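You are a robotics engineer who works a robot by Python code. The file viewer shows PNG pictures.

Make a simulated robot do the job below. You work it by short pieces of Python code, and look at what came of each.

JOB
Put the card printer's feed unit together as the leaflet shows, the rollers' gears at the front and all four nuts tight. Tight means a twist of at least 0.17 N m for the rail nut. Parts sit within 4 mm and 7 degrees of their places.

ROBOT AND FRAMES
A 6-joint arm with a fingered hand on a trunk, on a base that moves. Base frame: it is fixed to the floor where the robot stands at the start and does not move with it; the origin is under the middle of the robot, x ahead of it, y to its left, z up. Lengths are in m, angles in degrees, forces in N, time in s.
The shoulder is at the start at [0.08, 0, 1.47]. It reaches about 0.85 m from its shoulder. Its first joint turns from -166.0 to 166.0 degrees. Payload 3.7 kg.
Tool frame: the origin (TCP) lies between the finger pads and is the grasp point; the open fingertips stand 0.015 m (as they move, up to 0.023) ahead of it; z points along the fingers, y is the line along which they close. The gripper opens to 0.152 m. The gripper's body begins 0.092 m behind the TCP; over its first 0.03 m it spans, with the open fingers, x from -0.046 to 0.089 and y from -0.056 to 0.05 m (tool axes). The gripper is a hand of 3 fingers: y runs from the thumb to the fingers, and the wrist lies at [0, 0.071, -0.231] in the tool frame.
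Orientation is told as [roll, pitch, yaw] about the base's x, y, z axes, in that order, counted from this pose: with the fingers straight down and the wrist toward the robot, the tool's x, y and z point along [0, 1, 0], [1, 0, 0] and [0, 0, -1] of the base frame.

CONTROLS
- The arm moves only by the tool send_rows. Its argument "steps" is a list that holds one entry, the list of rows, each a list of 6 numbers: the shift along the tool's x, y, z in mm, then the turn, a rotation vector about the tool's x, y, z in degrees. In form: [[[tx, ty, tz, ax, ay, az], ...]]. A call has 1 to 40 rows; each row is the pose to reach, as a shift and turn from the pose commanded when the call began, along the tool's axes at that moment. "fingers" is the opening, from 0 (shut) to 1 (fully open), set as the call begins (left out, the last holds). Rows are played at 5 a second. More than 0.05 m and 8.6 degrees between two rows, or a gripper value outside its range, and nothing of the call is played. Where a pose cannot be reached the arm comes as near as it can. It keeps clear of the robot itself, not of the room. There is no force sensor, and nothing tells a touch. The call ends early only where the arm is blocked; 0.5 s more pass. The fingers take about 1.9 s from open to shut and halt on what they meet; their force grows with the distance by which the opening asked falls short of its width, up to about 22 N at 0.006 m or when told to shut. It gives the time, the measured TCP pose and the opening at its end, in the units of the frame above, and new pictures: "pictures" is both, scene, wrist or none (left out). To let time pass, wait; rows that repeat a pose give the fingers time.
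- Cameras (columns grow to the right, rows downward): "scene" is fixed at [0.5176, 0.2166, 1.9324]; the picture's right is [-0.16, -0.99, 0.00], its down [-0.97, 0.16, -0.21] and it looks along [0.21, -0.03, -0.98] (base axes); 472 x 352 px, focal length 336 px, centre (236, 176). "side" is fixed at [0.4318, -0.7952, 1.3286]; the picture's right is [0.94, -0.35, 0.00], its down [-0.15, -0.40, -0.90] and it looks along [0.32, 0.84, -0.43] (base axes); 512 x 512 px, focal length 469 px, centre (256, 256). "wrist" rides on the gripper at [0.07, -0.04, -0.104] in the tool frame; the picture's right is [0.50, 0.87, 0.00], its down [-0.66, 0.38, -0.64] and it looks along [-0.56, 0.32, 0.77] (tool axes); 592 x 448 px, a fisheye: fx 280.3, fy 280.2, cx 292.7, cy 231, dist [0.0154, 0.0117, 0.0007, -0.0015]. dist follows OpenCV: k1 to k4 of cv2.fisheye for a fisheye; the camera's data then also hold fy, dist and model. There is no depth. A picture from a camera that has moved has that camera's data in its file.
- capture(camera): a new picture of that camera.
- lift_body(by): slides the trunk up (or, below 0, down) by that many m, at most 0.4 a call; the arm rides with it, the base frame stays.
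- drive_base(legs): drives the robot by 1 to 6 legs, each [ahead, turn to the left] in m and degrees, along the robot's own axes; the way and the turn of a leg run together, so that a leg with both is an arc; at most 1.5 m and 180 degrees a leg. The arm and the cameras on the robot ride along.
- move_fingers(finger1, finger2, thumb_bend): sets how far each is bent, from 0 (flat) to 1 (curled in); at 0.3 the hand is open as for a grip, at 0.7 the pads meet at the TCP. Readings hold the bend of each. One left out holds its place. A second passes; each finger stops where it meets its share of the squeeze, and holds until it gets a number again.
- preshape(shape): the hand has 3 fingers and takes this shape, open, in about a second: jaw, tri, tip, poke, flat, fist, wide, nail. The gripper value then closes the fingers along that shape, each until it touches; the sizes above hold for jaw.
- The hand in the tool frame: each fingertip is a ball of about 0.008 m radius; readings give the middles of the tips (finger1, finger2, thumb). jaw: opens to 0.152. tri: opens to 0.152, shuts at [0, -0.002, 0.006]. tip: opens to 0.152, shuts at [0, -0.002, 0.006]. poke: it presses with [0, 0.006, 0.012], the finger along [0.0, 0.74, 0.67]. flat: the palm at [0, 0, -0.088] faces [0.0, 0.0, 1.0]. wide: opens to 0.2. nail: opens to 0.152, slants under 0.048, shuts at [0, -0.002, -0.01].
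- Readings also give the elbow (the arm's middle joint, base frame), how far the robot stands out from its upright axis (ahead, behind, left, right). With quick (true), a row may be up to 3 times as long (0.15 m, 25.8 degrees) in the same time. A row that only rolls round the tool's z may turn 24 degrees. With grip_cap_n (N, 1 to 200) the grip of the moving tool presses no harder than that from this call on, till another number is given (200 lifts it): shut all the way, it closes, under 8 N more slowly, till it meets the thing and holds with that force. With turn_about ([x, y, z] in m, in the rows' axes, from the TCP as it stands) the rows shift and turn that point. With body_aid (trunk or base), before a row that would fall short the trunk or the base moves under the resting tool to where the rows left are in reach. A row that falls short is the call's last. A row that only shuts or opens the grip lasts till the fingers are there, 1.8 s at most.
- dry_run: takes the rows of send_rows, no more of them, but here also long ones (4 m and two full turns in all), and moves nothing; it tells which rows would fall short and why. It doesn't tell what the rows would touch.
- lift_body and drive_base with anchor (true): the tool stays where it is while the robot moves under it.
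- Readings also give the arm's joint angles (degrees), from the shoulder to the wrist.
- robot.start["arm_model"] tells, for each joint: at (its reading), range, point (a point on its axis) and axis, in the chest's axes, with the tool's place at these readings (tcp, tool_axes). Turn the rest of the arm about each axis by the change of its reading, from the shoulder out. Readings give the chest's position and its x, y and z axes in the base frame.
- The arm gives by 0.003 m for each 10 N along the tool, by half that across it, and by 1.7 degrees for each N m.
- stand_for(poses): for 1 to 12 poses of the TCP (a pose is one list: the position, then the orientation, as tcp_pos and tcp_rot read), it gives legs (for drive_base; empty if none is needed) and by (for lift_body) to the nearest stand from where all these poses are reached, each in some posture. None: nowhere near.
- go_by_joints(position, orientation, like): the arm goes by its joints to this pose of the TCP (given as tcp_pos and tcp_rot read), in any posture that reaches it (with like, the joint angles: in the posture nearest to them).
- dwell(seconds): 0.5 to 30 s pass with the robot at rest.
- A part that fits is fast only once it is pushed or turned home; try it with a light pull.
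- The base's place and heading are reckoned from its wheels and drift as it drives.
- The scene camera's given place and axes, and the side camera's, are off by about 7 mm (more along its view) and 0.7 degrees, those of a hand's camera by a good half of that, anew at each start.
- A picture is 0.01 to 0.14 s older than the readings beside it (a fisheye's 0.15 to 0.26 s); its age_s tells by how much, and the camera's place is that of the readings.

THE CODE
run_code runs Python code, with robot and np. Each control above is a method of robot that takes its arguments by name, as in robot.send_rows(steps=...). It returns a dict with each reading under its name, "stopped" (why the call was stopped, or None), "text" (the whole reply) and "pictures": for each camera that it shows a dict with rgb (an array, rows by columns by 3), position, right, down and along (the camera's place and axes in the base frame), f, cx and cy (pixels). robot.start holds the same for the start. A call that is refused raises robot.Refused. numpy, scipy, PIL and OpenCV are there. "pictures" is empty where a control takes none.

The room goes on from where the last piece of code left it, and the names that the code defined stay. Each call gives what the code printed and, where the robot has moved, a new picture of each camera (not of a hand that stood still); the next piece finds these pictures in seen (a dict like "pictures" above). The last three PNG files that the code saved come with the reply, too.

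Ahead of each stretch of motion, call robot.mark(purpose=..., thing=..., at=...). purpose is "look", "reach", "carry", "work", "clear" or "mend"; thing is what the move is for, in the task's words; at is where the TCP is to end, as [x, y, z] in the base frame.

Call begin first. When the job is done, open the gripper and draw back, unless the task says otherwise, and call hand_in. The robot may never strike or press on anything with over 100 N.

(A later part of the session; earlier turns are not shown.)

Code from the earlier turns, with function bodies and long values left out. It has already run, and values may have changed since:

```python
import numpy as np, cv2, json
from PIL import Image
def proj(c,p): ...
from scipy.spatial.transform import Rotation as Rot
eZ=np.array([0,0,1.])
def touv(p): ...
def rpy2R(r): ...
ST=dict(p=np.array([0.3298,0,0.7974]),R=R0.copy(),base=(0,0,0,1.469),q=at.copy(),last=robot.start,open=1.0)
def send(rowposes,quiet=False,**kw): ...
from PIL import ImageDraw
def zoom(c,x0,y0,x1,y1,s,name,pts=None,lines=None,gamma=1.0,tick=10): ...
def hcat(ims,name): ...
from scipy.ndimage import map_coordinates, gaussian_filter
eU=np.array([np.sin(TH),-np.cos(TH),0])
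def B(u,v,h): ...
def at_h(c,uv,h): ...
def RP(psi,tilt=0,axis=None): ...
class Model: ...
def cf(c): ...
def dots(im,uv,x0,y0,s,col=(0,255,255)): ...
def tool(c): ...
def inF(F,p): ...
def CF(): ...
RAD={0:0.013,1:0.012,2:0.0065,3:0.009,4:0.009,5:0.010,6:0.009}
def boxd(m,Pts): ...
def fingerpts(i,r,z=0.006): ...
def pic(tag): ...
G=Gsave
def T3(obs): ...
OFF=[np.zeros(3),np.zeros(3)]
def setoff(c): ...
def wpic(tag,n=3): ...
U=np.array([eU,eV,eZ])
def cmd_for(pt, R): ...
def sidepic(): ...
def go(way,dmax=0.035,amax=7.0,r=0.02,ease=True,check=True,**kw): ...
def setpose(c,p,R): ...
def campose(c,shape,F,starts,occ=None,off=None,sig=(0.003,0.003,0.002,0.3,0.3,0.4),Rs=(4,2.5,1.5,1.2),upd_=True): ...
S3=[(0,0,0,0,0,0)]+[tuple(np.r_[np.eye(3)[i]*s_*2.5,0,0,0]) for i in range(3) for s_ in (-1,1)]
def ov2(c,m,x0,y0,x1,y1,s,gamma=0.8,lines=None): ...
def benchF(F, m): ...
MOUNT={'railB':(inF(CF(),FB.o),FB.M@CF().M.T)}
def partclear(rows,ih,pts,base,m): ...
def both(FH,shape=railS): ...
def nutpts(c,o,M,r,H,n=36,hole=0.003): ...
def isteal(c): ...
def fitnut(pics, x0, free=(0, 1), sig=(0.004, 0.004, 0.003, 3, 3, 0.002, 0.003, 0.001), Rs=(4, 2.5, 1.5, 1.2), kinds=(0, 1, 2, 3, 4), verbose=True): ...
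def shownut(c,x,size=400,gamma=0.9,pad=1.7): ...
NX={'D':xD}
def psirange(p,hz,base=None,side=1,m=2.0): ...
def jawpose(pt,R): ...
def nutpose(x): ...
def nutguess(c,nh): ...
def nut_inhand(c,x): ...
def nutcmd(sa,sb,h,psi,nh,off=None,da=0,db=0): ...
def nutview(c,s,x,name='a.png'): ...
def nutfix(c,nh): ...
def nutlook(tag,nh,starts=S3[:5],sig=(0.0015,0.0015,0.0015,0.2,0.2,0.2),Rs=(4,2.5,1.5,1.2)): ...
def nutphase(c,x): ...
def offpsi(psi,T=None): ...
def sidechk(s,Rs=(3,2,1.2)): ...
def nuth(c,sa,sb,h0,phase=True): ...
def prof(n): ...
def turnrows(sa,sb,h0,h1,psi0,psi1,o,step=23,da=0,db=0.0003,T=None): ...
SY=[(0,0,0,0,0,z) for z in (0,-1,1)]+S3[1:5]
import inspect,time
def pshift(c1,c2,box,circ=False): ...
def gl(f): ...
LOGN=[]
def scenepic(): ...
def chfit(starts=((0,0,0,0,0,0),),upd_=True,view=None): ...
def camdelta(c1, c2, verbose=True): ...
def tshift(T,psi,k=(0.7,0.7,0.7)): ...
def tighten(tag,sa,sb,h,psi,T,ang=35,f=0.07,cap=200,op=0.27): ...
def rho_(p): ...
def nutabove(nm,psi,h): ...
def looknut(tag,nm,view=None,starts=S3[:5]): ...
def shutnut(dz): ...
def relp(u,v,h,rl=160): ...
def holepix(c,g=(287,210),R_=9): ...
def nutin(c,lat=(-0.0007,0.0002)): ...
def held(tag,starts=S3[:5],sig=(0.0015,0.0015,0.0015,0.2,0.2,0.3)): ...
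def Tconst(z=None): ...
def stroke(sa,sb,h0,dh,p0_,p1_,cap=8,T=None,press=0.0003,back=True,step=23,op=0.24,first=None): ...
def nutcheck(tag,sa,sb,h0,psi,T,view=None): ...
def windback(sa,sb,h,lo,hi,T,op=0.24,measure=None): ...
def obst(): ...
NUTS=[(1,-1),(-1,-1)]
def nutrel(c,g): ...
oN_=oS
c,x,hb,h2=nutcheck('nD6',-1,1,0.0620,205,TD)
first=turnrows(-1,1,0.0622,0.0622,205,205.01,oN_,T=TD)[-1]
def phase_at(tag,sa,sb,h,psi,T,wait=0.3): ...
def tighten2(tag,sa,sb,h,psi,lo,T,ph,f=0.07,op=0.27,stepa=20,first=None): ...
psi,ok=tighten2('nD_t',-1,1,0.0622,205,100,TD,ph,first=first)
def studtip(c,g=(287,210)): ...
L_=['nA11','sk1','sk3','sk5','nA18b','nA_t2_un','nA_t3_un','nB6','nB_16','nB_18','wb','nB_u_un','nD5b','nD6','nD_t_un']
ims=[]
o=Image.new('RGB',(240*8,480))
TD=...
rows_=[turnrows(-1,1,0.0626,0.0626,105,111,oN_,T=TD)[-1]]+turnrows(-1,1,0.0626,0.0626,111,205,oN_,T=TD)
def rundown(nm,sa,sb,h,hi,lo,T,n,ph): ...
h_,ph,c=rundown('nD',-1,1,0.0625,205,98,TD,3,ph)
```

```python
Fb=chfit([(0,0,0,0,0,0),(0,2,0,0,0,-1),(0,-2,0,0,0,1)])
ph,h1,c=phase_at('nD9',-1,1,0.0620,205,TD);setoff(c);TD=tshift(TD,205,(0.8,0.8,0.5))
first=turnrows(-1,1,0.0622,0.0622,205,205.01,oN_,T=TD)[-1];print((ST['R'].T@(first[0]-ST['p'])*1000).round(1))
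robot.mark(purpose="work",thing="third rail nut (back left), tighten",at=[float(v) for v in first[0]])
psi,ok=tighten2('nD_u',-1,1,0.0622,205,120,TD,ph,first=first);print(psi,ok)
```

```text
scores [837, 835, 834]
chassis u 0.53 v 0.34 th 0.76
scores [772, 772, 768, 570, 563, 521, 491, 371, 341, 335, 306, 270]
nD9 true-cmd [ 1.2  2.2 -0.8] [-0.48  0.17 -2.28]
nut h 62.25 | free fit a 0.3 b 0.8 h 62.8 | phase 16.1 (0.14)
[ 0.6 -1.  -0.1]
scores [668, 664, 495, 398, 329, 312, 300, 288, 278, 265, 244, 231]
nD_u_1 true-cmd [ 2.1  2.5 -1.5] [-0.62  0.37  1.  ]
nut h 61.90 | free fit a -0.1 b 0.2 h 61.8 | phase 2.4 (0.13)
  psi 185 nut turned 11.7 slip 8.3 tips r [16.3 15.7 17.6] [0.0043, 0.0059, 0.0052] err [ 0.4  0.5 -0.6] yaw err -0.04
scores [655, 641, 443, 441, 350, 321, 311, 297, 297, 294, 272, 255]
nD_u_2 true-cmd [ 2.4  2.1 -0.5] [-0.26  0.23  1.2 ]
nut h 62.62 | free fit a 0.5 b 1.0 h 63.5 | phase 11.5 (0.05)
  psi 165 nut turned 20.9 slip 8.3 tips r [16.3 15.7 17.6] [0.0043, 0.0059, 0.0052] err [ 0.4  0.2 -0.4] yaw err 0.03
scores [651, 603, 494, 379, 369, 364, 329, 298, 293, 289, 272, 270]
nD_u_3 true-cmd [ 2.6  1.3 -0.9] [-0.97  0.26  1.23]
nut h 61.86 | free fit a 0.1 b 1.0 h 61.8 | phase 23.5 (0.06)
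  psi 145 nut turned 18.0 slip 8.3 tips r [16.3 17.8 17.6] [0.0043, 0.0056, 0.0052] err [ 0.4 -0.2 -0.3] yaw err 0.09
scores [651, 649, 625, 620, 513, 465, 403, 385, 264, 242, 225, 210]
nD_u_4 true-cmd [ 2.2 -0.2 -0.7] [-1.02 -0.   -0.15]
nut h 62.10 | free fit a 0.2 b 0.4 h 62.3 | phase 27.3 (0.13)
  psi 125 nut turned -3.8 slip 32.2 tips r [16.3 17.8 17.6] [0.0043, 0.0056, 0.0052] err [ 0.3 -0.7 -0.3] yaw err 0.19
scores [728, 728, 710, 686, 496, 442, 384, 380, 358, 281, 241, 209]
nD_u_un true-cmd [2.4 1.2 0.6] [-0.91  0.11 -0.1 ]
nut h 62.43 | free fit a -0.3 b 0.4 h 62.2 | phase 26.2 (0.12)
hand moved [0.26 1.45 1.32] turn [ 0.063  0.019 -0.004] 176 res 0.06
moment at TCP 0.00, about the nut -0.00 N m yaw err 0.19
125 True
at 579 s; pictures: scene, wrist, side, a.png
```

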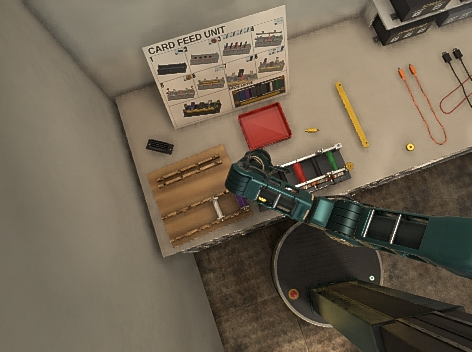

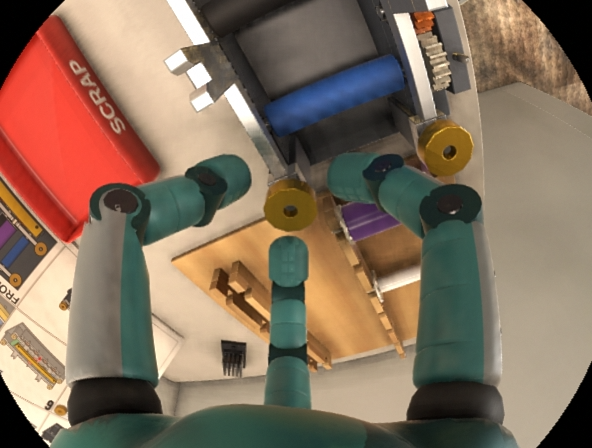

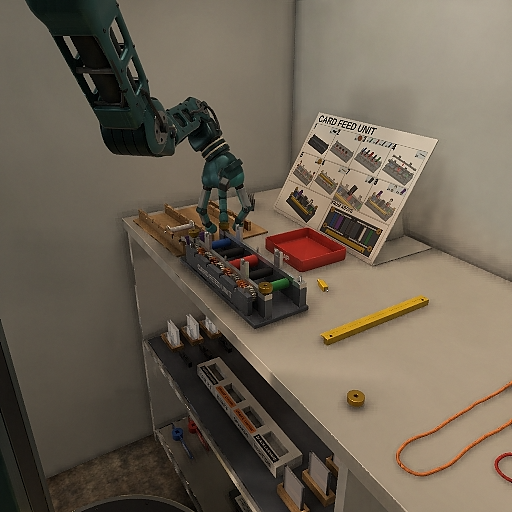

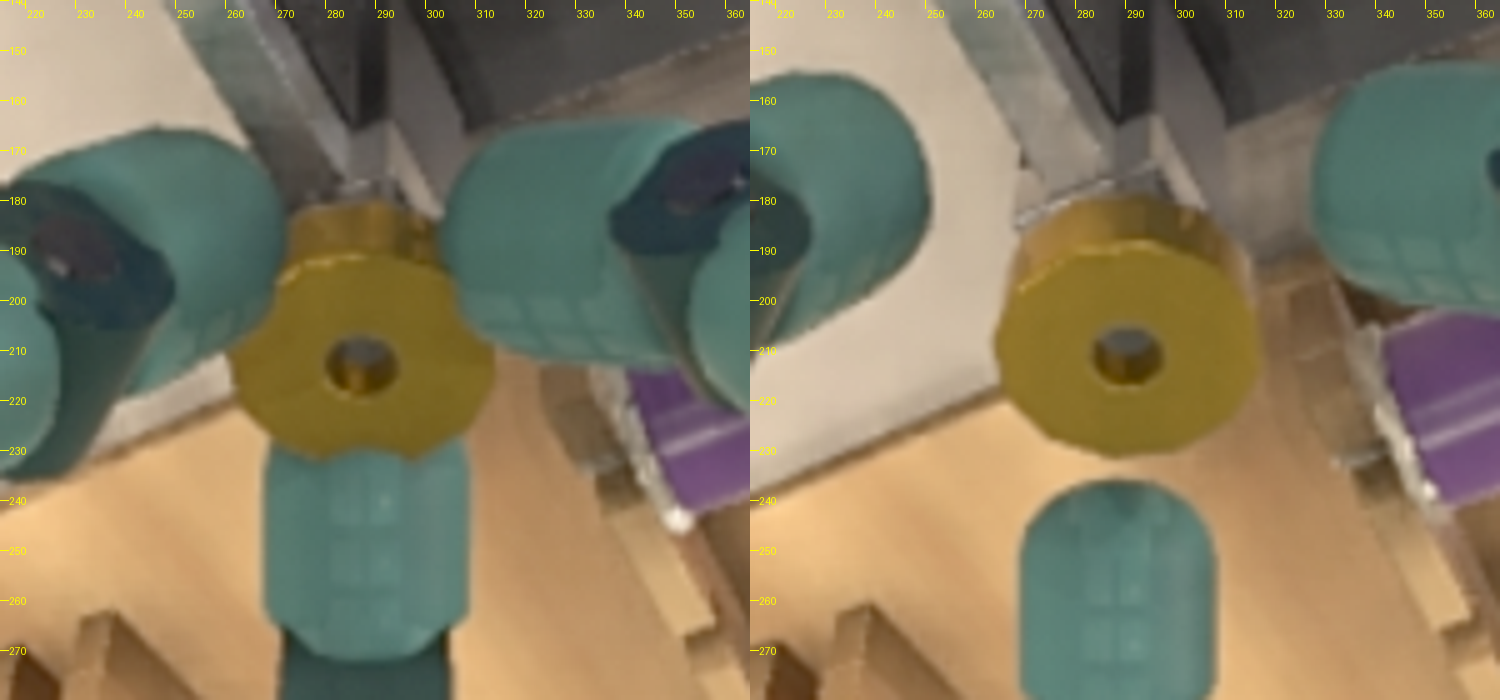

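```python
def yawerr(r): return np.degrees(Rot.from_matrix(rpy2R(r['tcp_rot'])@ST['R'].T).as_rotvec())[2]
def firm(tag,sa,sb,h,psi,lo,T,f=0.07,op=0.25,stepa=28,first=None):
    rows=[first or (ST['p'],ST['R'])]*3;kw=dict(fingers=f,grip_cap_n=200);t0=None
    while psi>lo+1:
        p1=max(lo,psi-stepa);r=send(rows+turnrows(sa,sb,h,h,psi,p1,oN_,T=T,step=9),quiet=True,**kw);assert not r['stopped'];rows=[];kw={};psi=p1
        tr=np.hypot(*np.array(r['fingertips'])[:,:2].T)*1000;e=yawerr(r);print('  psi',psi,'tips r',tr.round(1),[t_[2] for t_ in r['fingertips']],'err',(U@(np.array(r['tcp_pos'])-ST['p'])*1000).round(1),'yaw err %.2f'%e)
        if e>0.42 or np.ptp(tr)>5: break
    time.sleep(0.5);c1=wpic(tag+'_ld');r=send([(ST['p'],ST['R'])],fingers=op,quiet=True);p2,h1,c2=phase_at(tag+'_un',sa,sb,0.0619,psi,T,wait=0.8);setoff(c2)
    setpose(c1,*tool(c2));y=camdelta(c1,c2);p_,R_=tool(c2);rr=U@(CF()(sa*0.145,sb*G['bw'],h)-p_+y[:3]*1e-3)
    Fh=-(U@y[:3])*3.3;M=-y[5]/1.7;M2=M-(rr[0]*Fh[1]-rr[1]*Fh[0]);print('moment at TCP %.2f, about the nut %.2f N m'%(M,M2),'yaw err after %.2f'%yawerr(r))
    hcat([zoom(k_,215,140,365,280,5,None,gamma=0.7) for k_ in (c1,c2)],'a.png');return psi,M2
r=send(turnrows(-1,1,0.0624,0.0624,125,203,oN_,T=TD,step=18),fingers=0.24)
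psi,M=firm('nD_v',-1,1,0.0622,203,119,TD)
```

```text
t 580.2 stop None err [ 1.5  2.1 -2. ] rot 0.5 open 0.0361 bend [0.61, 0.61, 0.61] q [-48.7, 11.9, 0.0, 87.7, -12.5, -60.9, -160.6] hz 1.4753
  psi 175 tips r [17.5 17.4 17.5] [0.0058, 0.0055, 0.0065] err [-0.5  2.4 -0.4] yaw err -0.10
  psi 147 tips r [17.5 16.7 17.5] [0.0058, 0.0053, 0.0065] err [-0.7  2.2 -0.2] yaw err 0.39
  psi 119 tips r [17.5 16.7 17.5] [0.0058, 0.0053, 0.0065] err [-1.9  0.5 -1.5] yaw err 0.49
scores [705, 702, 701, 680, 517, 433, 325, 313, 312, 270, 221, 213]
nD_v_un true-cmd [2.4 1.6 1. ] [-0.92  0.17 -0.26]
nut h 62.44 | free fit a -0.1 b 0.6 h 62.2 | phase 9.3 (0.13)
hand moved [1.03 1.49 0.97] turn [ 0.054 -0.032 -0.693] 131 res 0.08
moment at TCP 0.41, about the nut 0.41 N m yaw err after -0.11
at 588 s; pictures: scene, wrist, side, a.png
```

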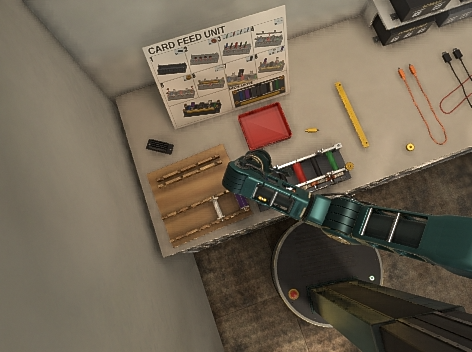

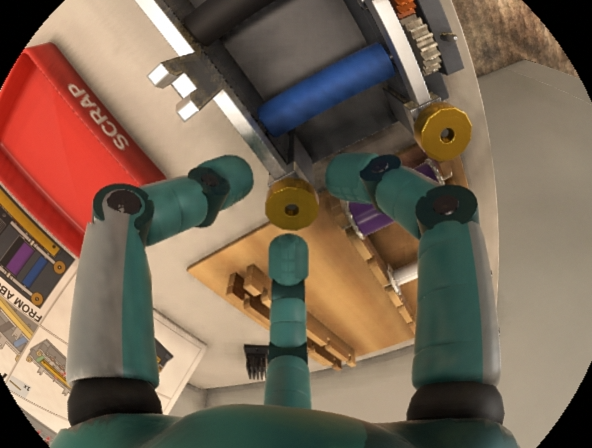

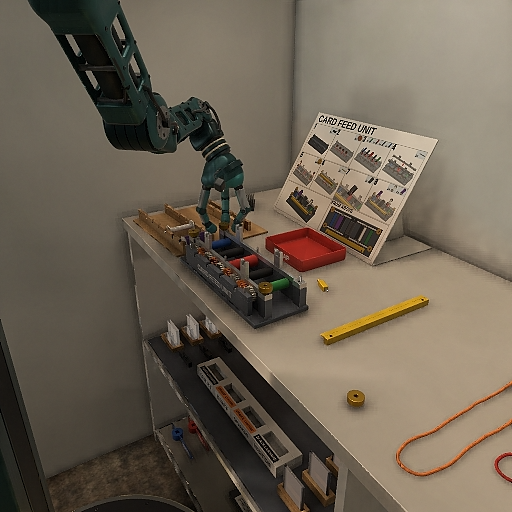

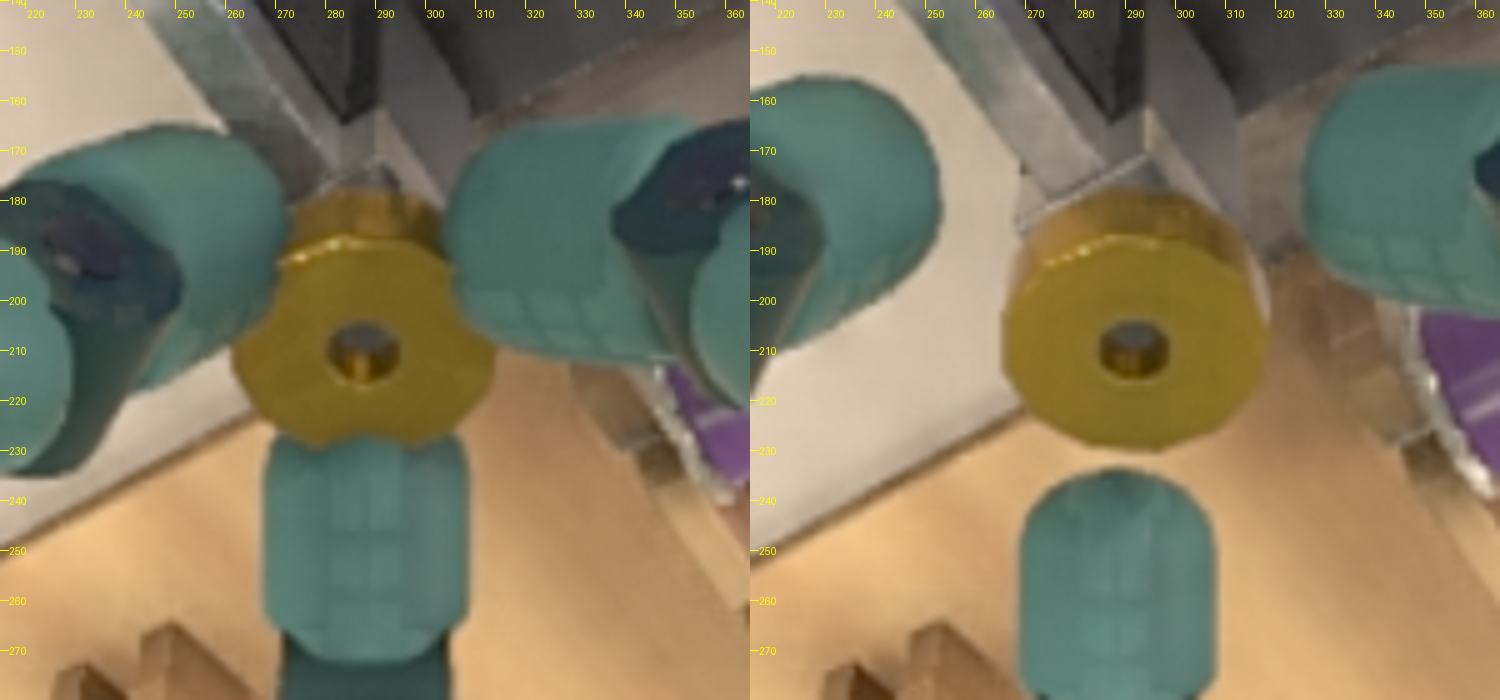

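```python
NUTS.append((-1,1));Fb=chfit()
OFF[0]=np.array([2.3,-4.0,-0.5])@U/1000;OFF[1]=np.radians(np.array([-0.85,0.2,-0.3])@U)
robot.mark(purpose="reach",thing="fourth rail nut",at=[float(v) for v in nutabove('C',116,0.0118)[0]])
way=[(ST['p']+eZ*0.055,RP(120)),(B(0.12,0.0,0.135),RP(122)),(B(0.36,-0.033,0.105),RP(117)),nutabove('C',116,0.040)]
r=go(way,r=0.035,fingers=0.26,dmax=lambda p:0.02 if touv(p)[2]<0.1 else 0.045);time.sleep(0.6)
c=wpic('nC_low');setpose(c,c['cp']+OFF[0],Rot.from_rotvec(OFF[1]).as_matrix()@c['cR']);g=proj(cf(c),np.array([B(*NX['C'][:3])+eZ*0.0093]))[0];g=holepix(c,holepix(c,g,12),7);print(g);x=nutrel(c,g);shownut(c,x,600,pad=2.2).save('a.png')
```

```text
scores [838]
chassis u 0.48 v 0.26 th 0.81
t 592.6 stop None err [-0.3  1.2 -4.2] rot 0.32 open 0.0383 bend [0.59, 0.6, 0.6] q [30.7, 2.5, 0.0, 91.9, -18.2, -58.0, -150.3] hz 1.4764
[287.4437 180.352 ]
[[385.0, -34.1, -1.8], [385.0, -34.1, -1.7], [385.0, -34.1, -1.7], [385.0, -34.1, -1.7], [385.0, -34.1, -1.7]]
nut in tool [-2.   0.2 42.7]
at 593 s; pictures: scene, wrist, side, a.png
```

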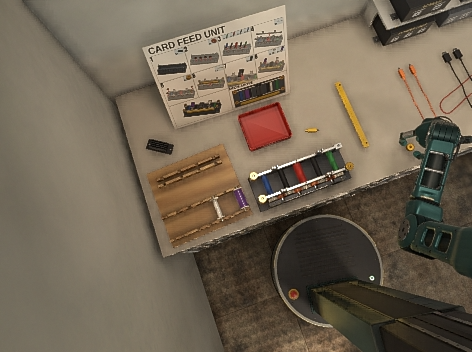

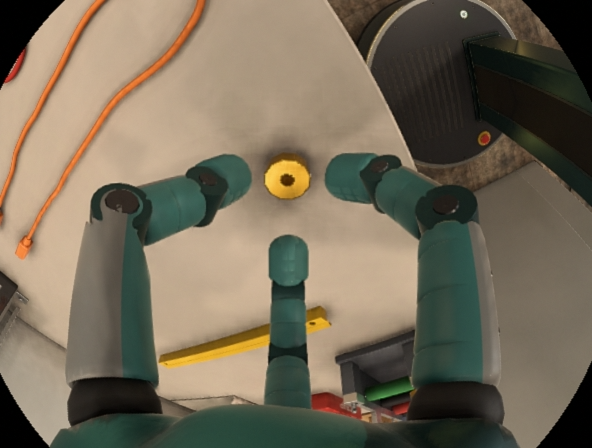

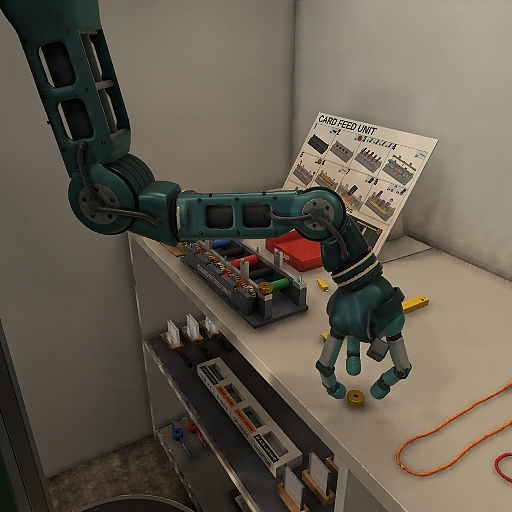

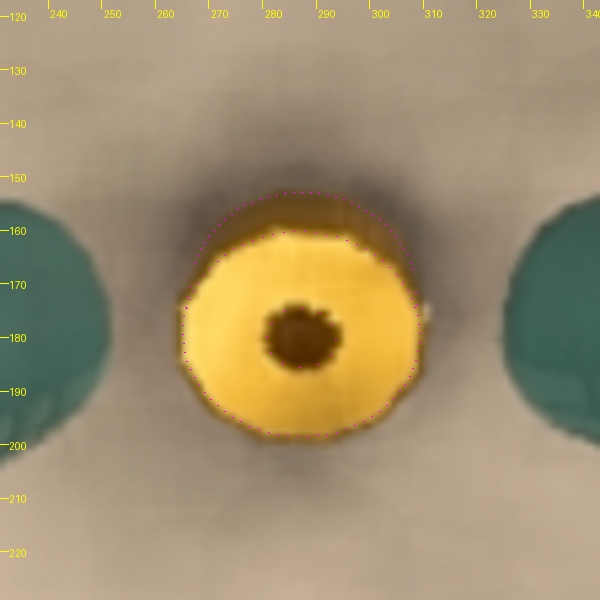

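```python
x[:2]=at_h(cf(c),g,-0.001+0.0093+0.001)[:2];NX['C']=x
r=go([nutabove('C',116,0.028),nutabove('C',116,0.0140)],dmax=0.012,r=0.01);time.sleep(0.6)
c=wpic('nC_down');g=holepix(c,holepix(c,(287,207),12),7);print(g);x=nutrel(c,g)
s=sidepic();p_,R_=tool(c);hcat([shownut(c,x,600,pad=2.2),shownut(pic('nB_down'),NX['B'],600,pad=2.2),zoom(s,320,360,395,430,8.5,None,gamma=0.7,pts=proj(cf(s),np.array([p_+R_@np.array(t) for t in ST['last']['fingertips']])))],'a.png')
```

```text
t 593.6 stop None err [ 1.   1.4 -2.2] rot 0.32 open 0.0383 bend [0.6, 0.6, 0.6] q [30.3, 3.0, 0.0, 85.8, -19.7, -52.9, -147.8] hz 1.4782
[287.7394 201.7076]
[[386.0, -34.7, -3.7], [386.7, -35.5, -2.1], [386.7, -35.4, -2.2], [386.7, -35.4, -2.1], [386.8, -35.6, -1.8]]
nut in tool [ 1.2 -0.7 17.1]
at 594 s; pictures: scene, wrist, side, a.png
```

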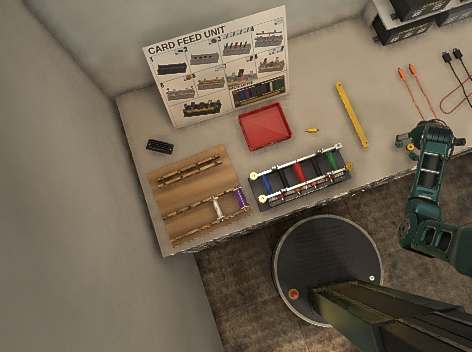

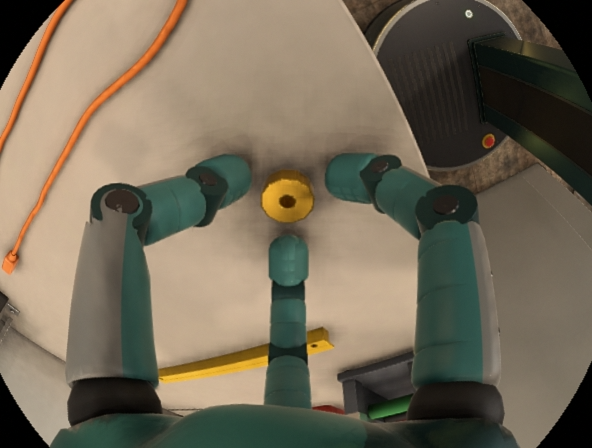

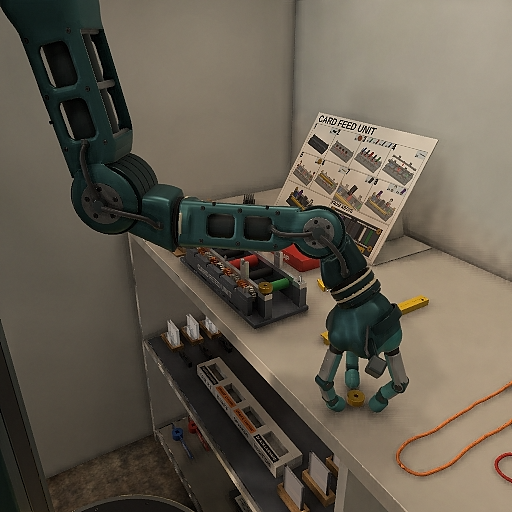

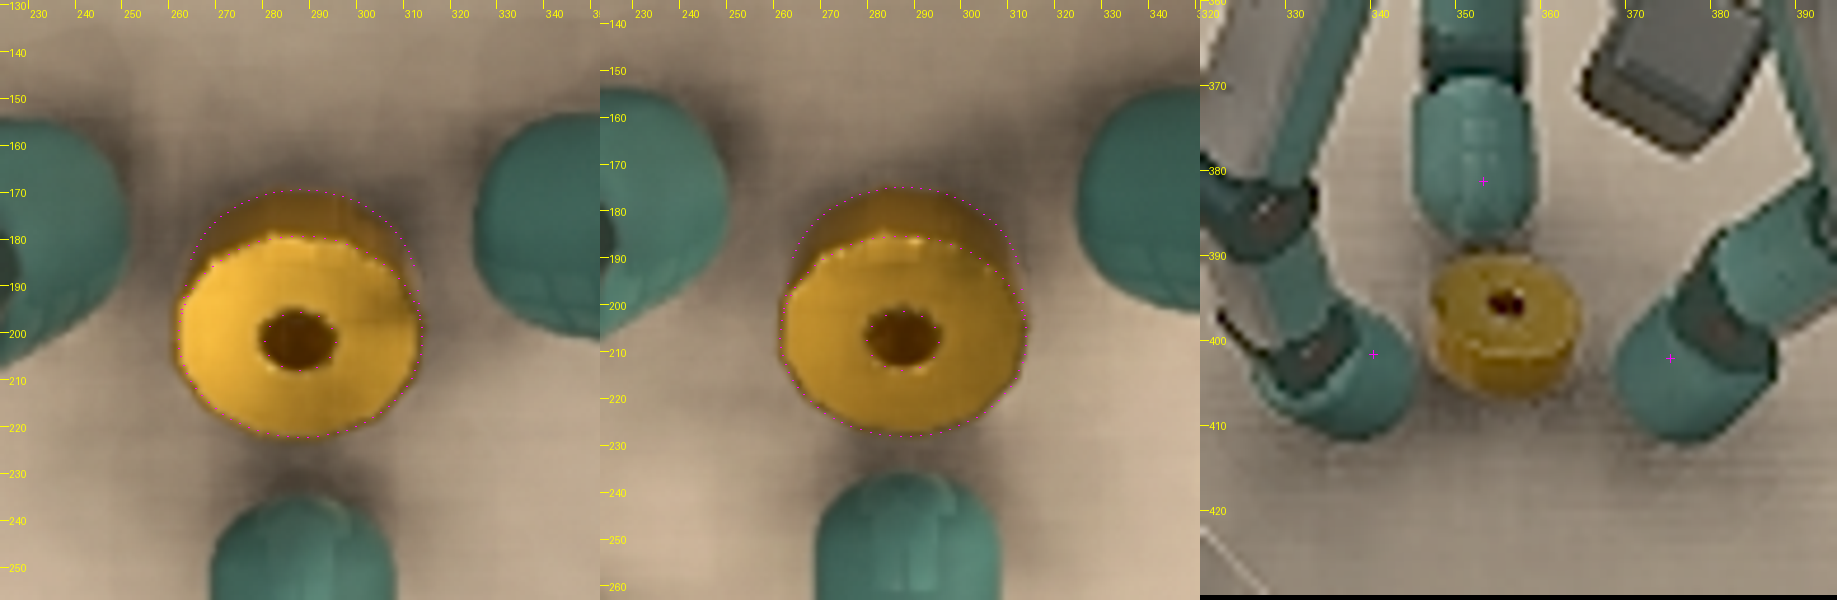

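```python
p_=ST['p']+ST['R']@np.array([0.0012,-0.0007,0.0032]);r=send([(p_,ST['R'])]*6,fingers=0,grip_cap_n=6);print(r['fingertips']);assert 0.016<r['opening']<0.026
c=wpic('nC_shut');setpose(c,c['cp']+OFF[0],Rot.from_rotvec(OFF[1]).as_matrix()@c['cR']);nh,q=nutin(c);assert nh[0][2]<0.0150
OFF[0]=np.array([1.5,-0.7,-0.3])@U/1000;OFF[1]=np.radians(np.array([-0.6,0.2,-0.4])@U)
goal=nutcmd(1,1,0.0785,165,nh,db=0.0005)
robot.mark(purpose="carry",thing="fourth rail nut",at=[float(v) for v in nutcmd(1,1,0.0645,165,nh)[0]])
way=[(ST['p']+eZ*0.035,ST['R']),relp(0.27,0.01,0.115,160),(goal[0]+eZ*0.028,RP(163)),goal]
r=go(way,r=0.03,dmax=lambda p: 0.012 if touv(p)[2]<0.03 or (touv(p)[0]<0.16 and touv(p)[2]<0.11) else 0.04)
c,nh,q=held('nC_over',starts=S3+[(3,3,0,0,0,0),(-3,3,0,0,0,0),(3,-3,0,0,0,0),(-3,-3,0,0,0,0)],sig=(0.003,0.003,0.002,0.3,0.3,0.4))
hcat([ov2(c,benchF(CF(),Model()),120,30,480,400,1.9),zoom(c,235,150,345,250,6,None,gamma=0.7)],'a.png')
```

```text
t 595.2 stop None err [ 0.4  1.2 -1.1] rot 0.37 open 0.0197 bend [0.64, 0.65, 0.66] q [30.6, 3.0, 0.0, 85.5, -19.8, -52.5, -148.0] hz 1.476
[[0.0172, 0.0098, 0.0056], [-0.0161, 0.0083, 0.006], [-0.0014, -0.0151, 0.0063]]
nC_shut hole px [294.38 213.79] in hand [ 0.6  3.  11.1] vs stud a 238.2 b -4.8 h 1.7
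t 598.3 stop None err [ 1.1  2.4 -1.5] rot 0.41 open 0.0 bend [0.69, 0.69, 0.7] q [-7.8, -1.8, 0.0, 107.5, -9.8, -66.5, -164.9] hz 1.4766
scores [628, 627, 625, 623, 623, 620, 620, 482, 467, 458, 411]
nC_over true-cmd [ 0.4 -0.  -2.3] [-0.89  0.06 -0.28]
nC_over hole px [293.94 210.17] in hand [ 0.5  2.9 13.9] vs stud a -1.1 b 1.3 h 73.6
at 598 s; pictures: scene, wrist, side, a.png
```

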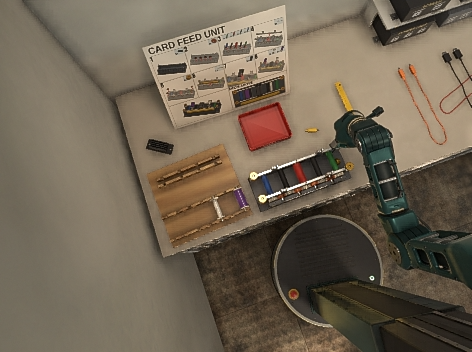

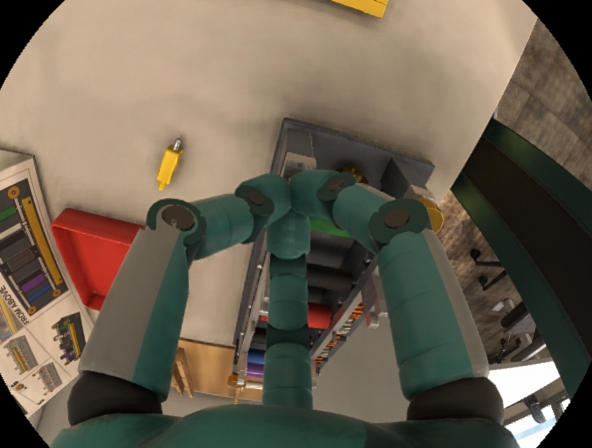

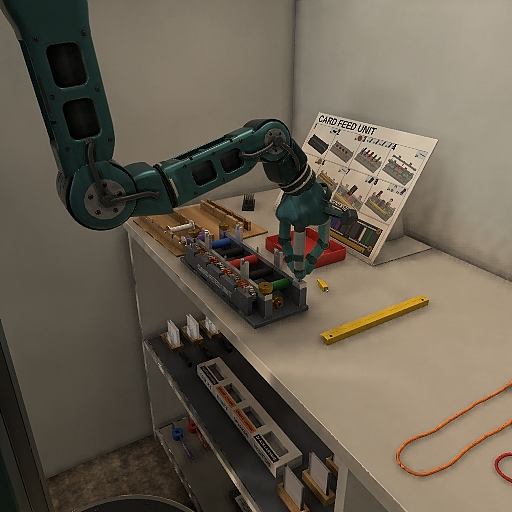

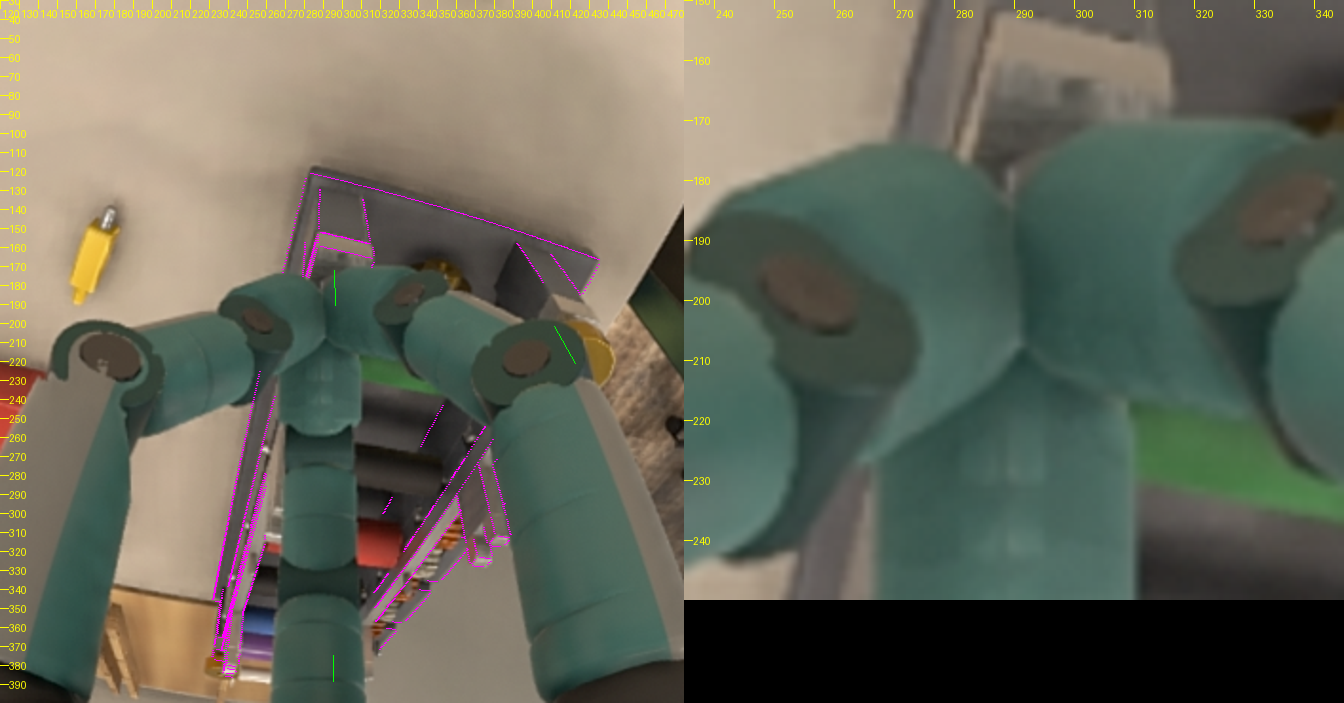

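```python
s=sidepic();sc=scenepic()
hcat([zoom(s,250,270,315,335,10,None,gamma=0.55),zoom(sc,315,135,360,185,12,None,gamma=0.55),zoom(c,315,150,385,210,9,None,gamma=0.55)],'a.png')
zoom(pic('nC_shut'),225,150,355,260,7,'b.png',gamma=0.7)
```

```text
at 598 s; pictures: a.png, b.png
```

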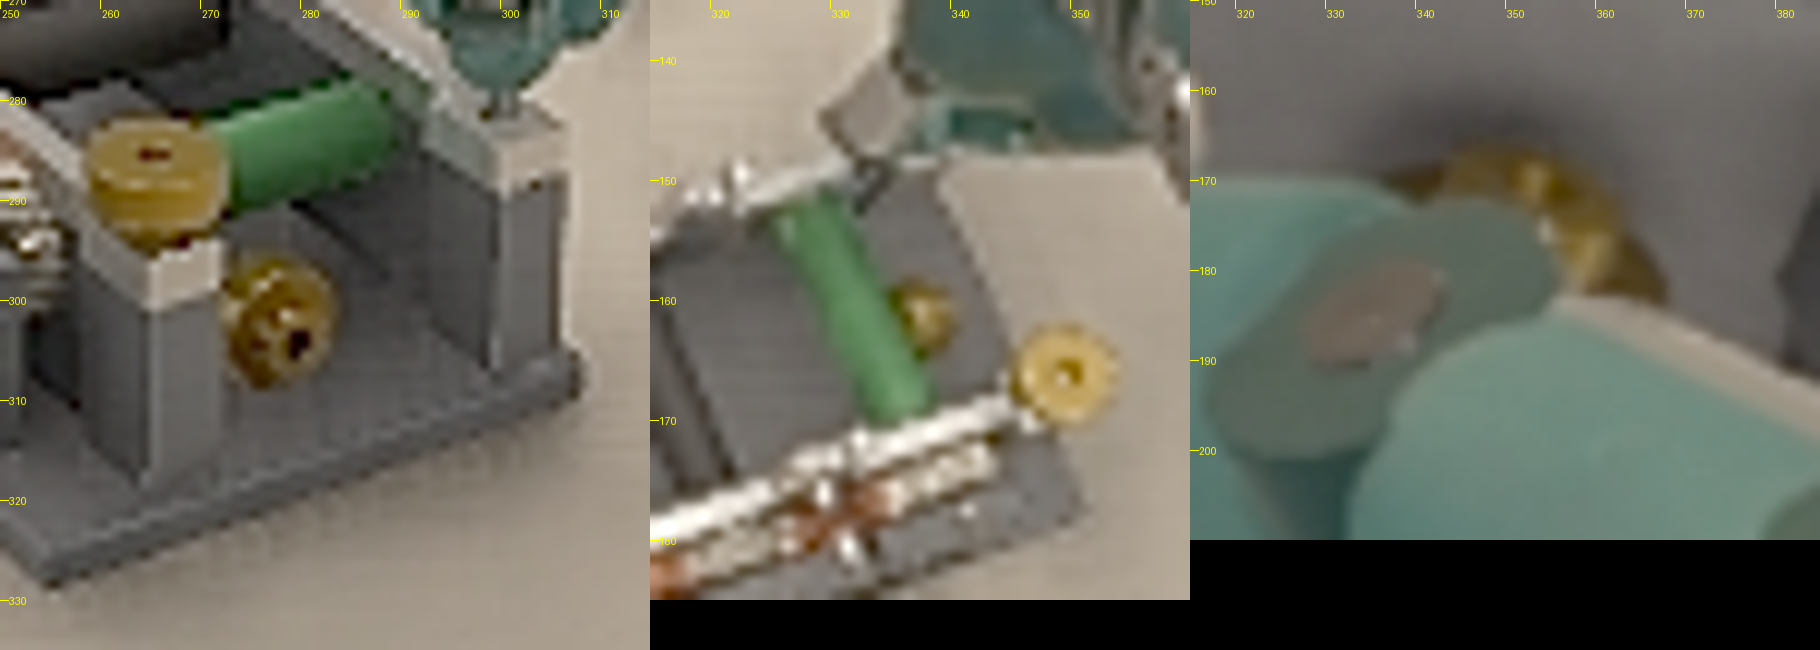

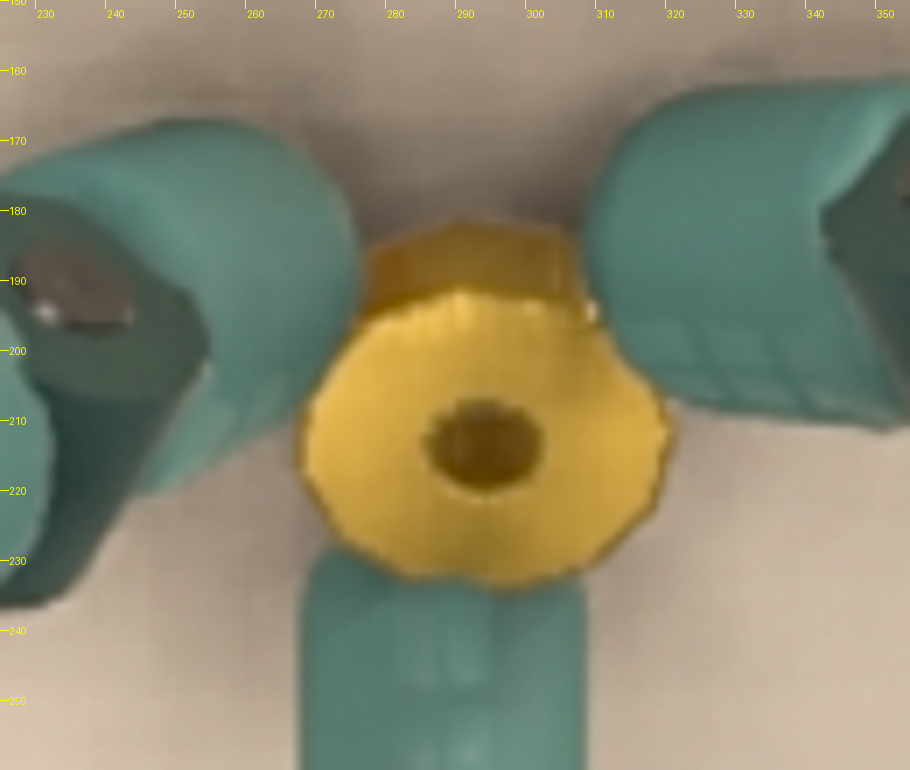

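```python
print(RAD,MOUNT)
h1_=T3([(s,(279.7,304.0)),(sc,(340.2,161.5))]);print(inF(CF(),B(*h1_)))
h2_=T3([(s,(276.8,302.3)),(sc,(337,161.5))]);print(inF(CF(),B(*h2_)))
print(inF(CF(),B(*at_h(cf(s),(276.3,309),0.0072))))
```

```text
{0: 0.013, 1: 0.012, 2: 0.0065, 3: 0.009, 4: 0.009, 5: 0.009, 6: 0.009} {'railB': (array([-0.0003,  0.0385,  0.0474]), array([[-1.    ,  0.0025, -0.0006],
       [-0.0025, -1.    ,  0.0035],
       [-0.0006,  0.0035,  1.    ]])), 'railF': (array([ 0.0002, -0.0375,  0.0474]), array([[-1.    , -0.0018, -0.0014],
       [ 0.0018, -1.    ,  0.0096],
       [-0.0014,  0.0096,  1.    ]]))}
[144.   -3.7  20.9] [0.7 0.7]
[ 0.1435 -0.006   0.0218]
[134.   -1.5  19.1] [0.9 0.9]
[ 0.1335 -0.0037  0.02  ]
[ 0.1366 -0.0077  0.0082]
at 598 s; pictures: none, as the robot has not moved
```

```python
o_=touv(CF()(0.1385,-0.004,0.020));xs=fitnut([s,sc,c],[o_[0],o_[1],o_[2],0,-90],free=(0,1,2,3),sig=(0.002,0.002,0.0003,8,3,0,0,0),Rs=(3,2,1.2),kinds=(0,1,2,3));print(inF(CF(),B(*xs[:3])),nutpose(xs).M[2]@U.T)
def fclr(p,R,tps,m):
    # per finger: clearance to boxes (without the green roller's box) and to the green roller
    out=[]
    for i,t in enumerate(tps):
        Q=fingerpts(i,t[0],t[1]);S=[]
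        for k,(ra,rb) in enumerate([(0.011,0.011),(0.011,0.010),(0.0098,0.0090)]):
            for u_ in np.linspace(0,1,10): S.append((*(Q[k]+(Q[k+1]-Q[k])*u_),ra+(rb-ra)*u_))
        S=np.array(S);P_=p+S[:,:3]@R.T;q=(P_-CF().o)@CF().M.T
        out.append((round(1000*(boxd(m,P_)-S[:,3]).min(),1),round(1000*(np.hypot(q[:,0]-0.112,q[:,2]-0.0407)-0.009-S[:,3]).min(),1),round(1000*(q[:,2]-S[:,3]).min(),1)))
    return [tuple(float(v) for v in o) for o in out]
def obst2():
    m=obst();print(len(m.Bx),type(m.Bx[0]),m.Bx[0]);return m
m_=obst2()
for b_ in (0.3,0.35,0.4,0.5,0.6,0.65):
    x_=b_-0.3;th=np.radians([25-48.5*x_,20-132*x_,15-191*x_]);print(b_,(np.array([0.042,-0.094])+np.array([0.055,0.036,0.02])@np.stack([np.sin(th),np.cos(th)],1)).round(4))
hcat([shownut(s,xs,600,pad=2.2,gamma=0.6),shownut(sc,xs,600,pad=2.5,gamma=0.6),shownut(c,xs,600,pad=2,gamma=0.6)],'a.png')
```

```text
nut [140.76  -1.76  19.17  -2.79 -90.    12.     9.3    3.5 ] [55, 60, 15]
[ 0.1402 -0.004   0.0201] [-0.9995  0.0309 -0.0008]
62 <class 'tuple'> (<Frame object at 0x7fcf51c1f350>, array([-0.1595, -0.0698,  0.    ]), array([0.1595, 0.0512, 0.0081]))
0.3 [0.0827 0.009 ]
0.35 [0.0734 0.0117]
0.4 [0.0638 0.0133]
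0.5 [0.0446 0.0132]
0.6 [0.0264 0.0088]
0.65 [0.0181 0.0051]
at 598 s; pictures: a.png
```

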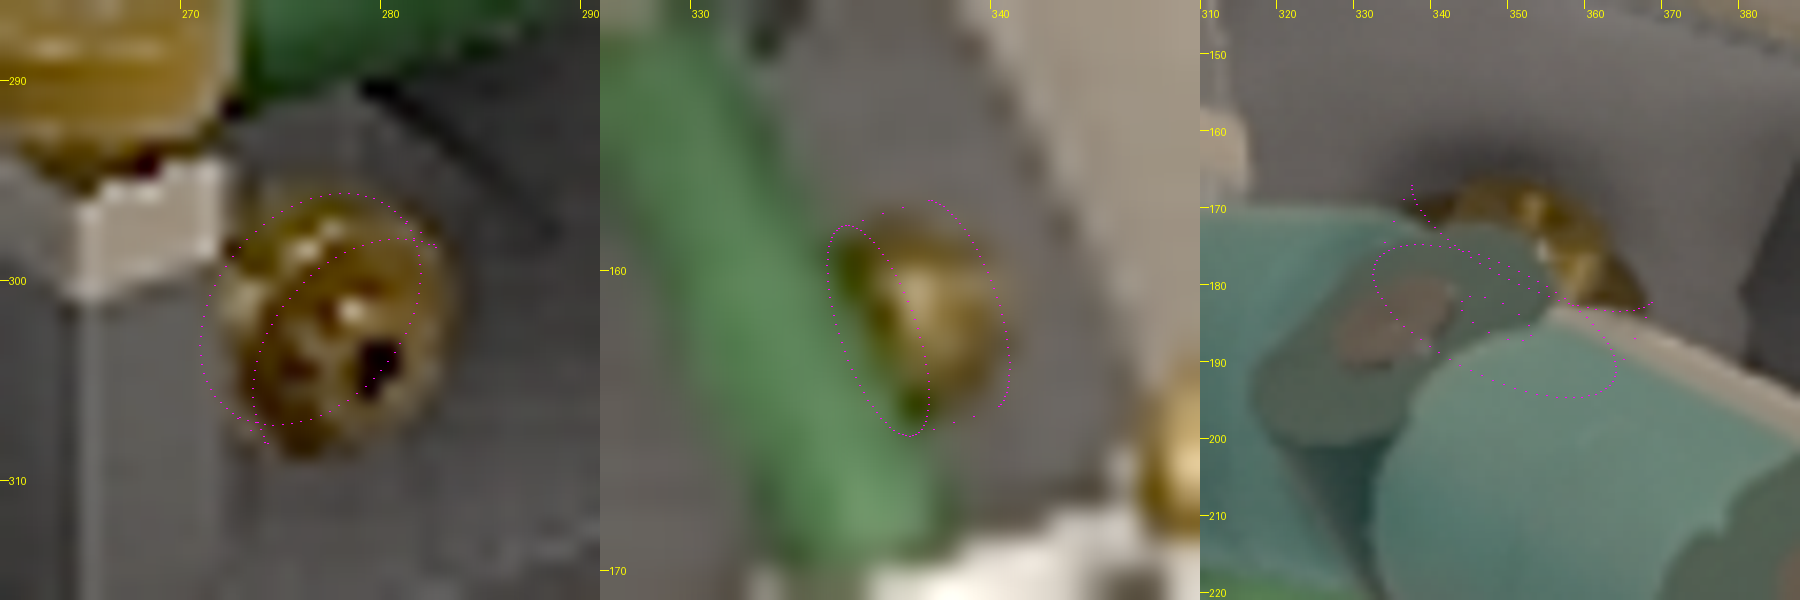

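```python
def tippose(a,b,h,R,tip): return cmd_for(CF()(a,b,h)-R@tip,R)
RT=RP(150+G['cth']);tip2=np.array([-0.866*0.074,0.5*0.074,0.0115])
g_=tippose(0.141,-0.004,0.062,RT,tip2)
robot.mark(purpose="mend",thing="fallen fourth rail nut",at=[float(v) for v in tippose(0.134,-0.004,0.040,RT,tip2)[0]])
way=[(ST['p']+eZ*0.022+eU*0.02,RP(161)),(g_[0]+eZ*0.03,g_[1]),g_]
r=go(way,r=0.015,dmax=0.016,fingers=0.87);print(r['fingertips']);time.sleep(0.7)
c=wpic('fn_look');campose(c,benchF,CF(),S3,sig=(0.002,0.002,0.0015,0.2,0.2,0.3));p_,R_=tool(c);print([(inF(CF(),p_+R_@np.array(t))*1000).round(1) for t in r['fingertips']])
hcat([ov2(c,benchF(CF(),Model()),160,150,430,400,3),zoom(c,245,240,335,330,8,None,gamma=0.6)],'a.png')
```

```text
t 601.2 stop None err [ 1.5  1.6 -1.8] rot 0.48 open 0.1324 bend [0.35, 0.35, 0.35] q [5.1, -7.7, 0.0, 110.3, -11.0, -63.5, -162.3] hz 1.4766
[[0.0646, 0.0368, 0.0061], [-0.065, 0.0364, 0.0065], [-0.0004, -0.0744, 0.0061]]
scores [693, 691, 690, 689, 682, 679, 402]
fn_look true-cmd [ 0.3 -1.2 -4. ] [-0.92  0.3  -0.3 ]
[array([252.4, -69.4,  65.6]), array([140.4,  -4.2,  65.7]), array([251.7,  59.4,  65.6])]
at 601 s; pictures: scene, wrist, side, a.png
```

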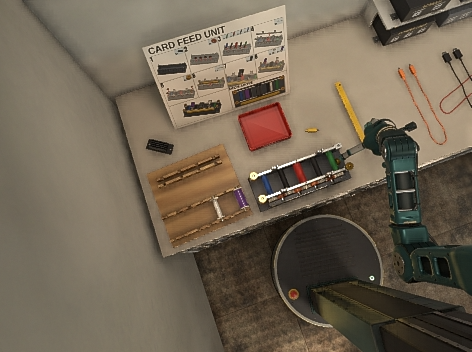

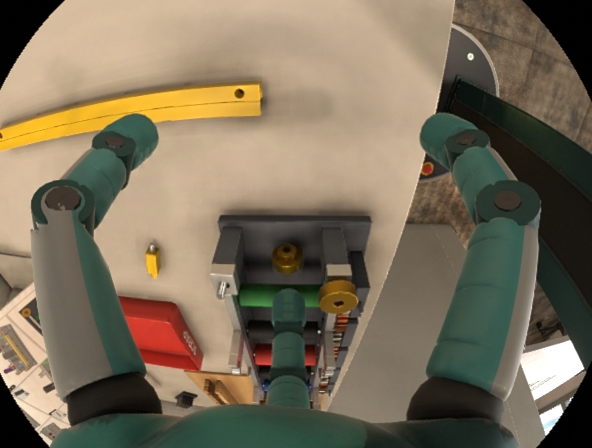

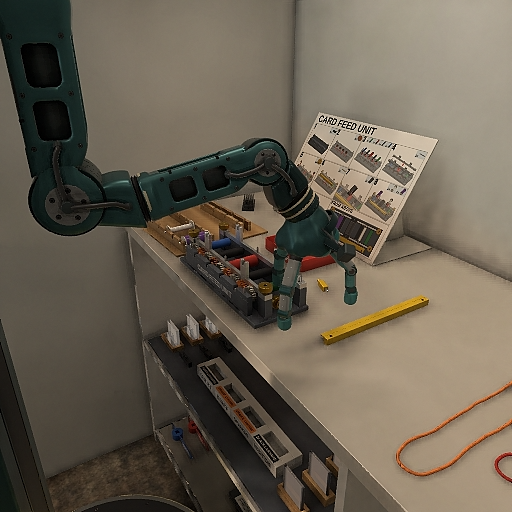

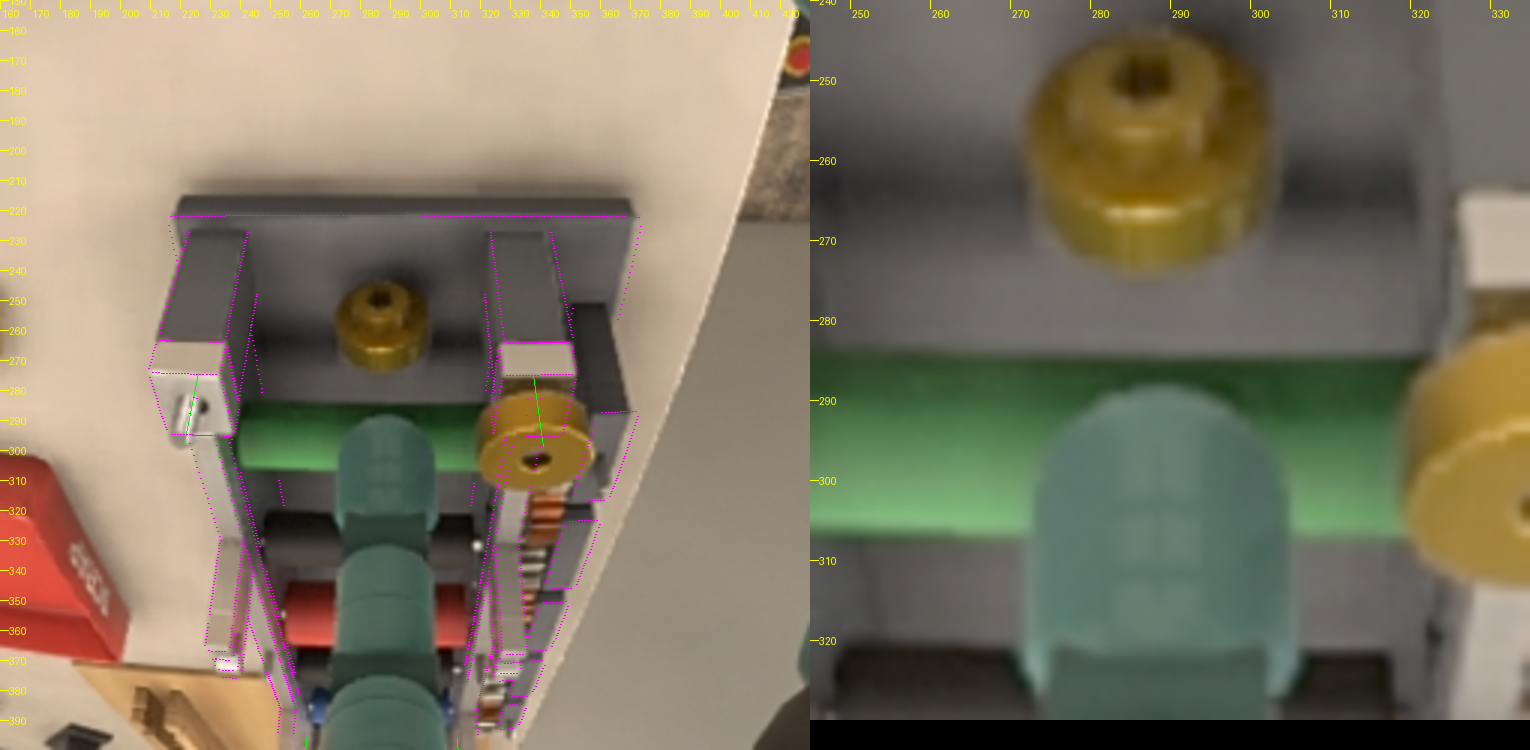

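```python
cc_=cf(c)
def athC(c,uv_,h): return inF(CF(),B(*at_h(cf(c),uv_,h+G['dz'])))*1000
for uv_,h in (((287,266.3),0.0316),((287,273.3),0.0316),((272,257.5),0.0199),((302.7,257),0.0199),((286.6,249.8),0.0199),((277.3,251.5),0.0199),((296,251.5),0.0199),((287,284.5),0.0407+0.0055*-1),((287,307),0.0407+0.0055)): print(uv_,athC(c,uv_,h).round(1))
def circ3(a,b,h,r_,ax_=(1,0,0)):
    t=np.linspace(0,2*np.pi,60);return np.array([CF()(a,b+r_*np.cos(k),h+r_*np.sin(k)) for k in t])
im=zoom(c,255,235,325,315,10,None,gamma=0.6)
P_=np.vstack([circ3(0.1385,-0.0035,0.0199,0.012),circ3(0.1292,-0.0035,0.0199,0.012),circ3(0.1437,-0.0035,0.0199,0.0072)]+[circ3(0.112,0,0.0407,0.0)]+[np.array([CF()(0.112+0.009*np.cos(k),b_,0.0407+0.009*np.sin(k)) for k in np.linspace(0,6.28,40)]) for b_ in (0.018,)])
dots(im,proj(cc_,P_),255,235,10,(255,0,255)).save('a.png')
```

```text
(287, 266.3) [136.6  -3.3  31.6]
(287, 273.3) [128.7  -3.2  31.6]
(272, 257.5) [133.7   8.5  19.9]
(302.7, 257) [134.4 -15.2  19.9]
(286.6, 249.8) [142.2  -2.9  19.9]
(277.3, 251.5) [140.3   4.1  19.9]
(296, 251.5) [140.4 -10.   19.9]
(287, 284.5) [119.6  -3.2  35.2]
(287, 307) [104.8  -3.1  46.2]
at 601 s; pictures: a.png
```

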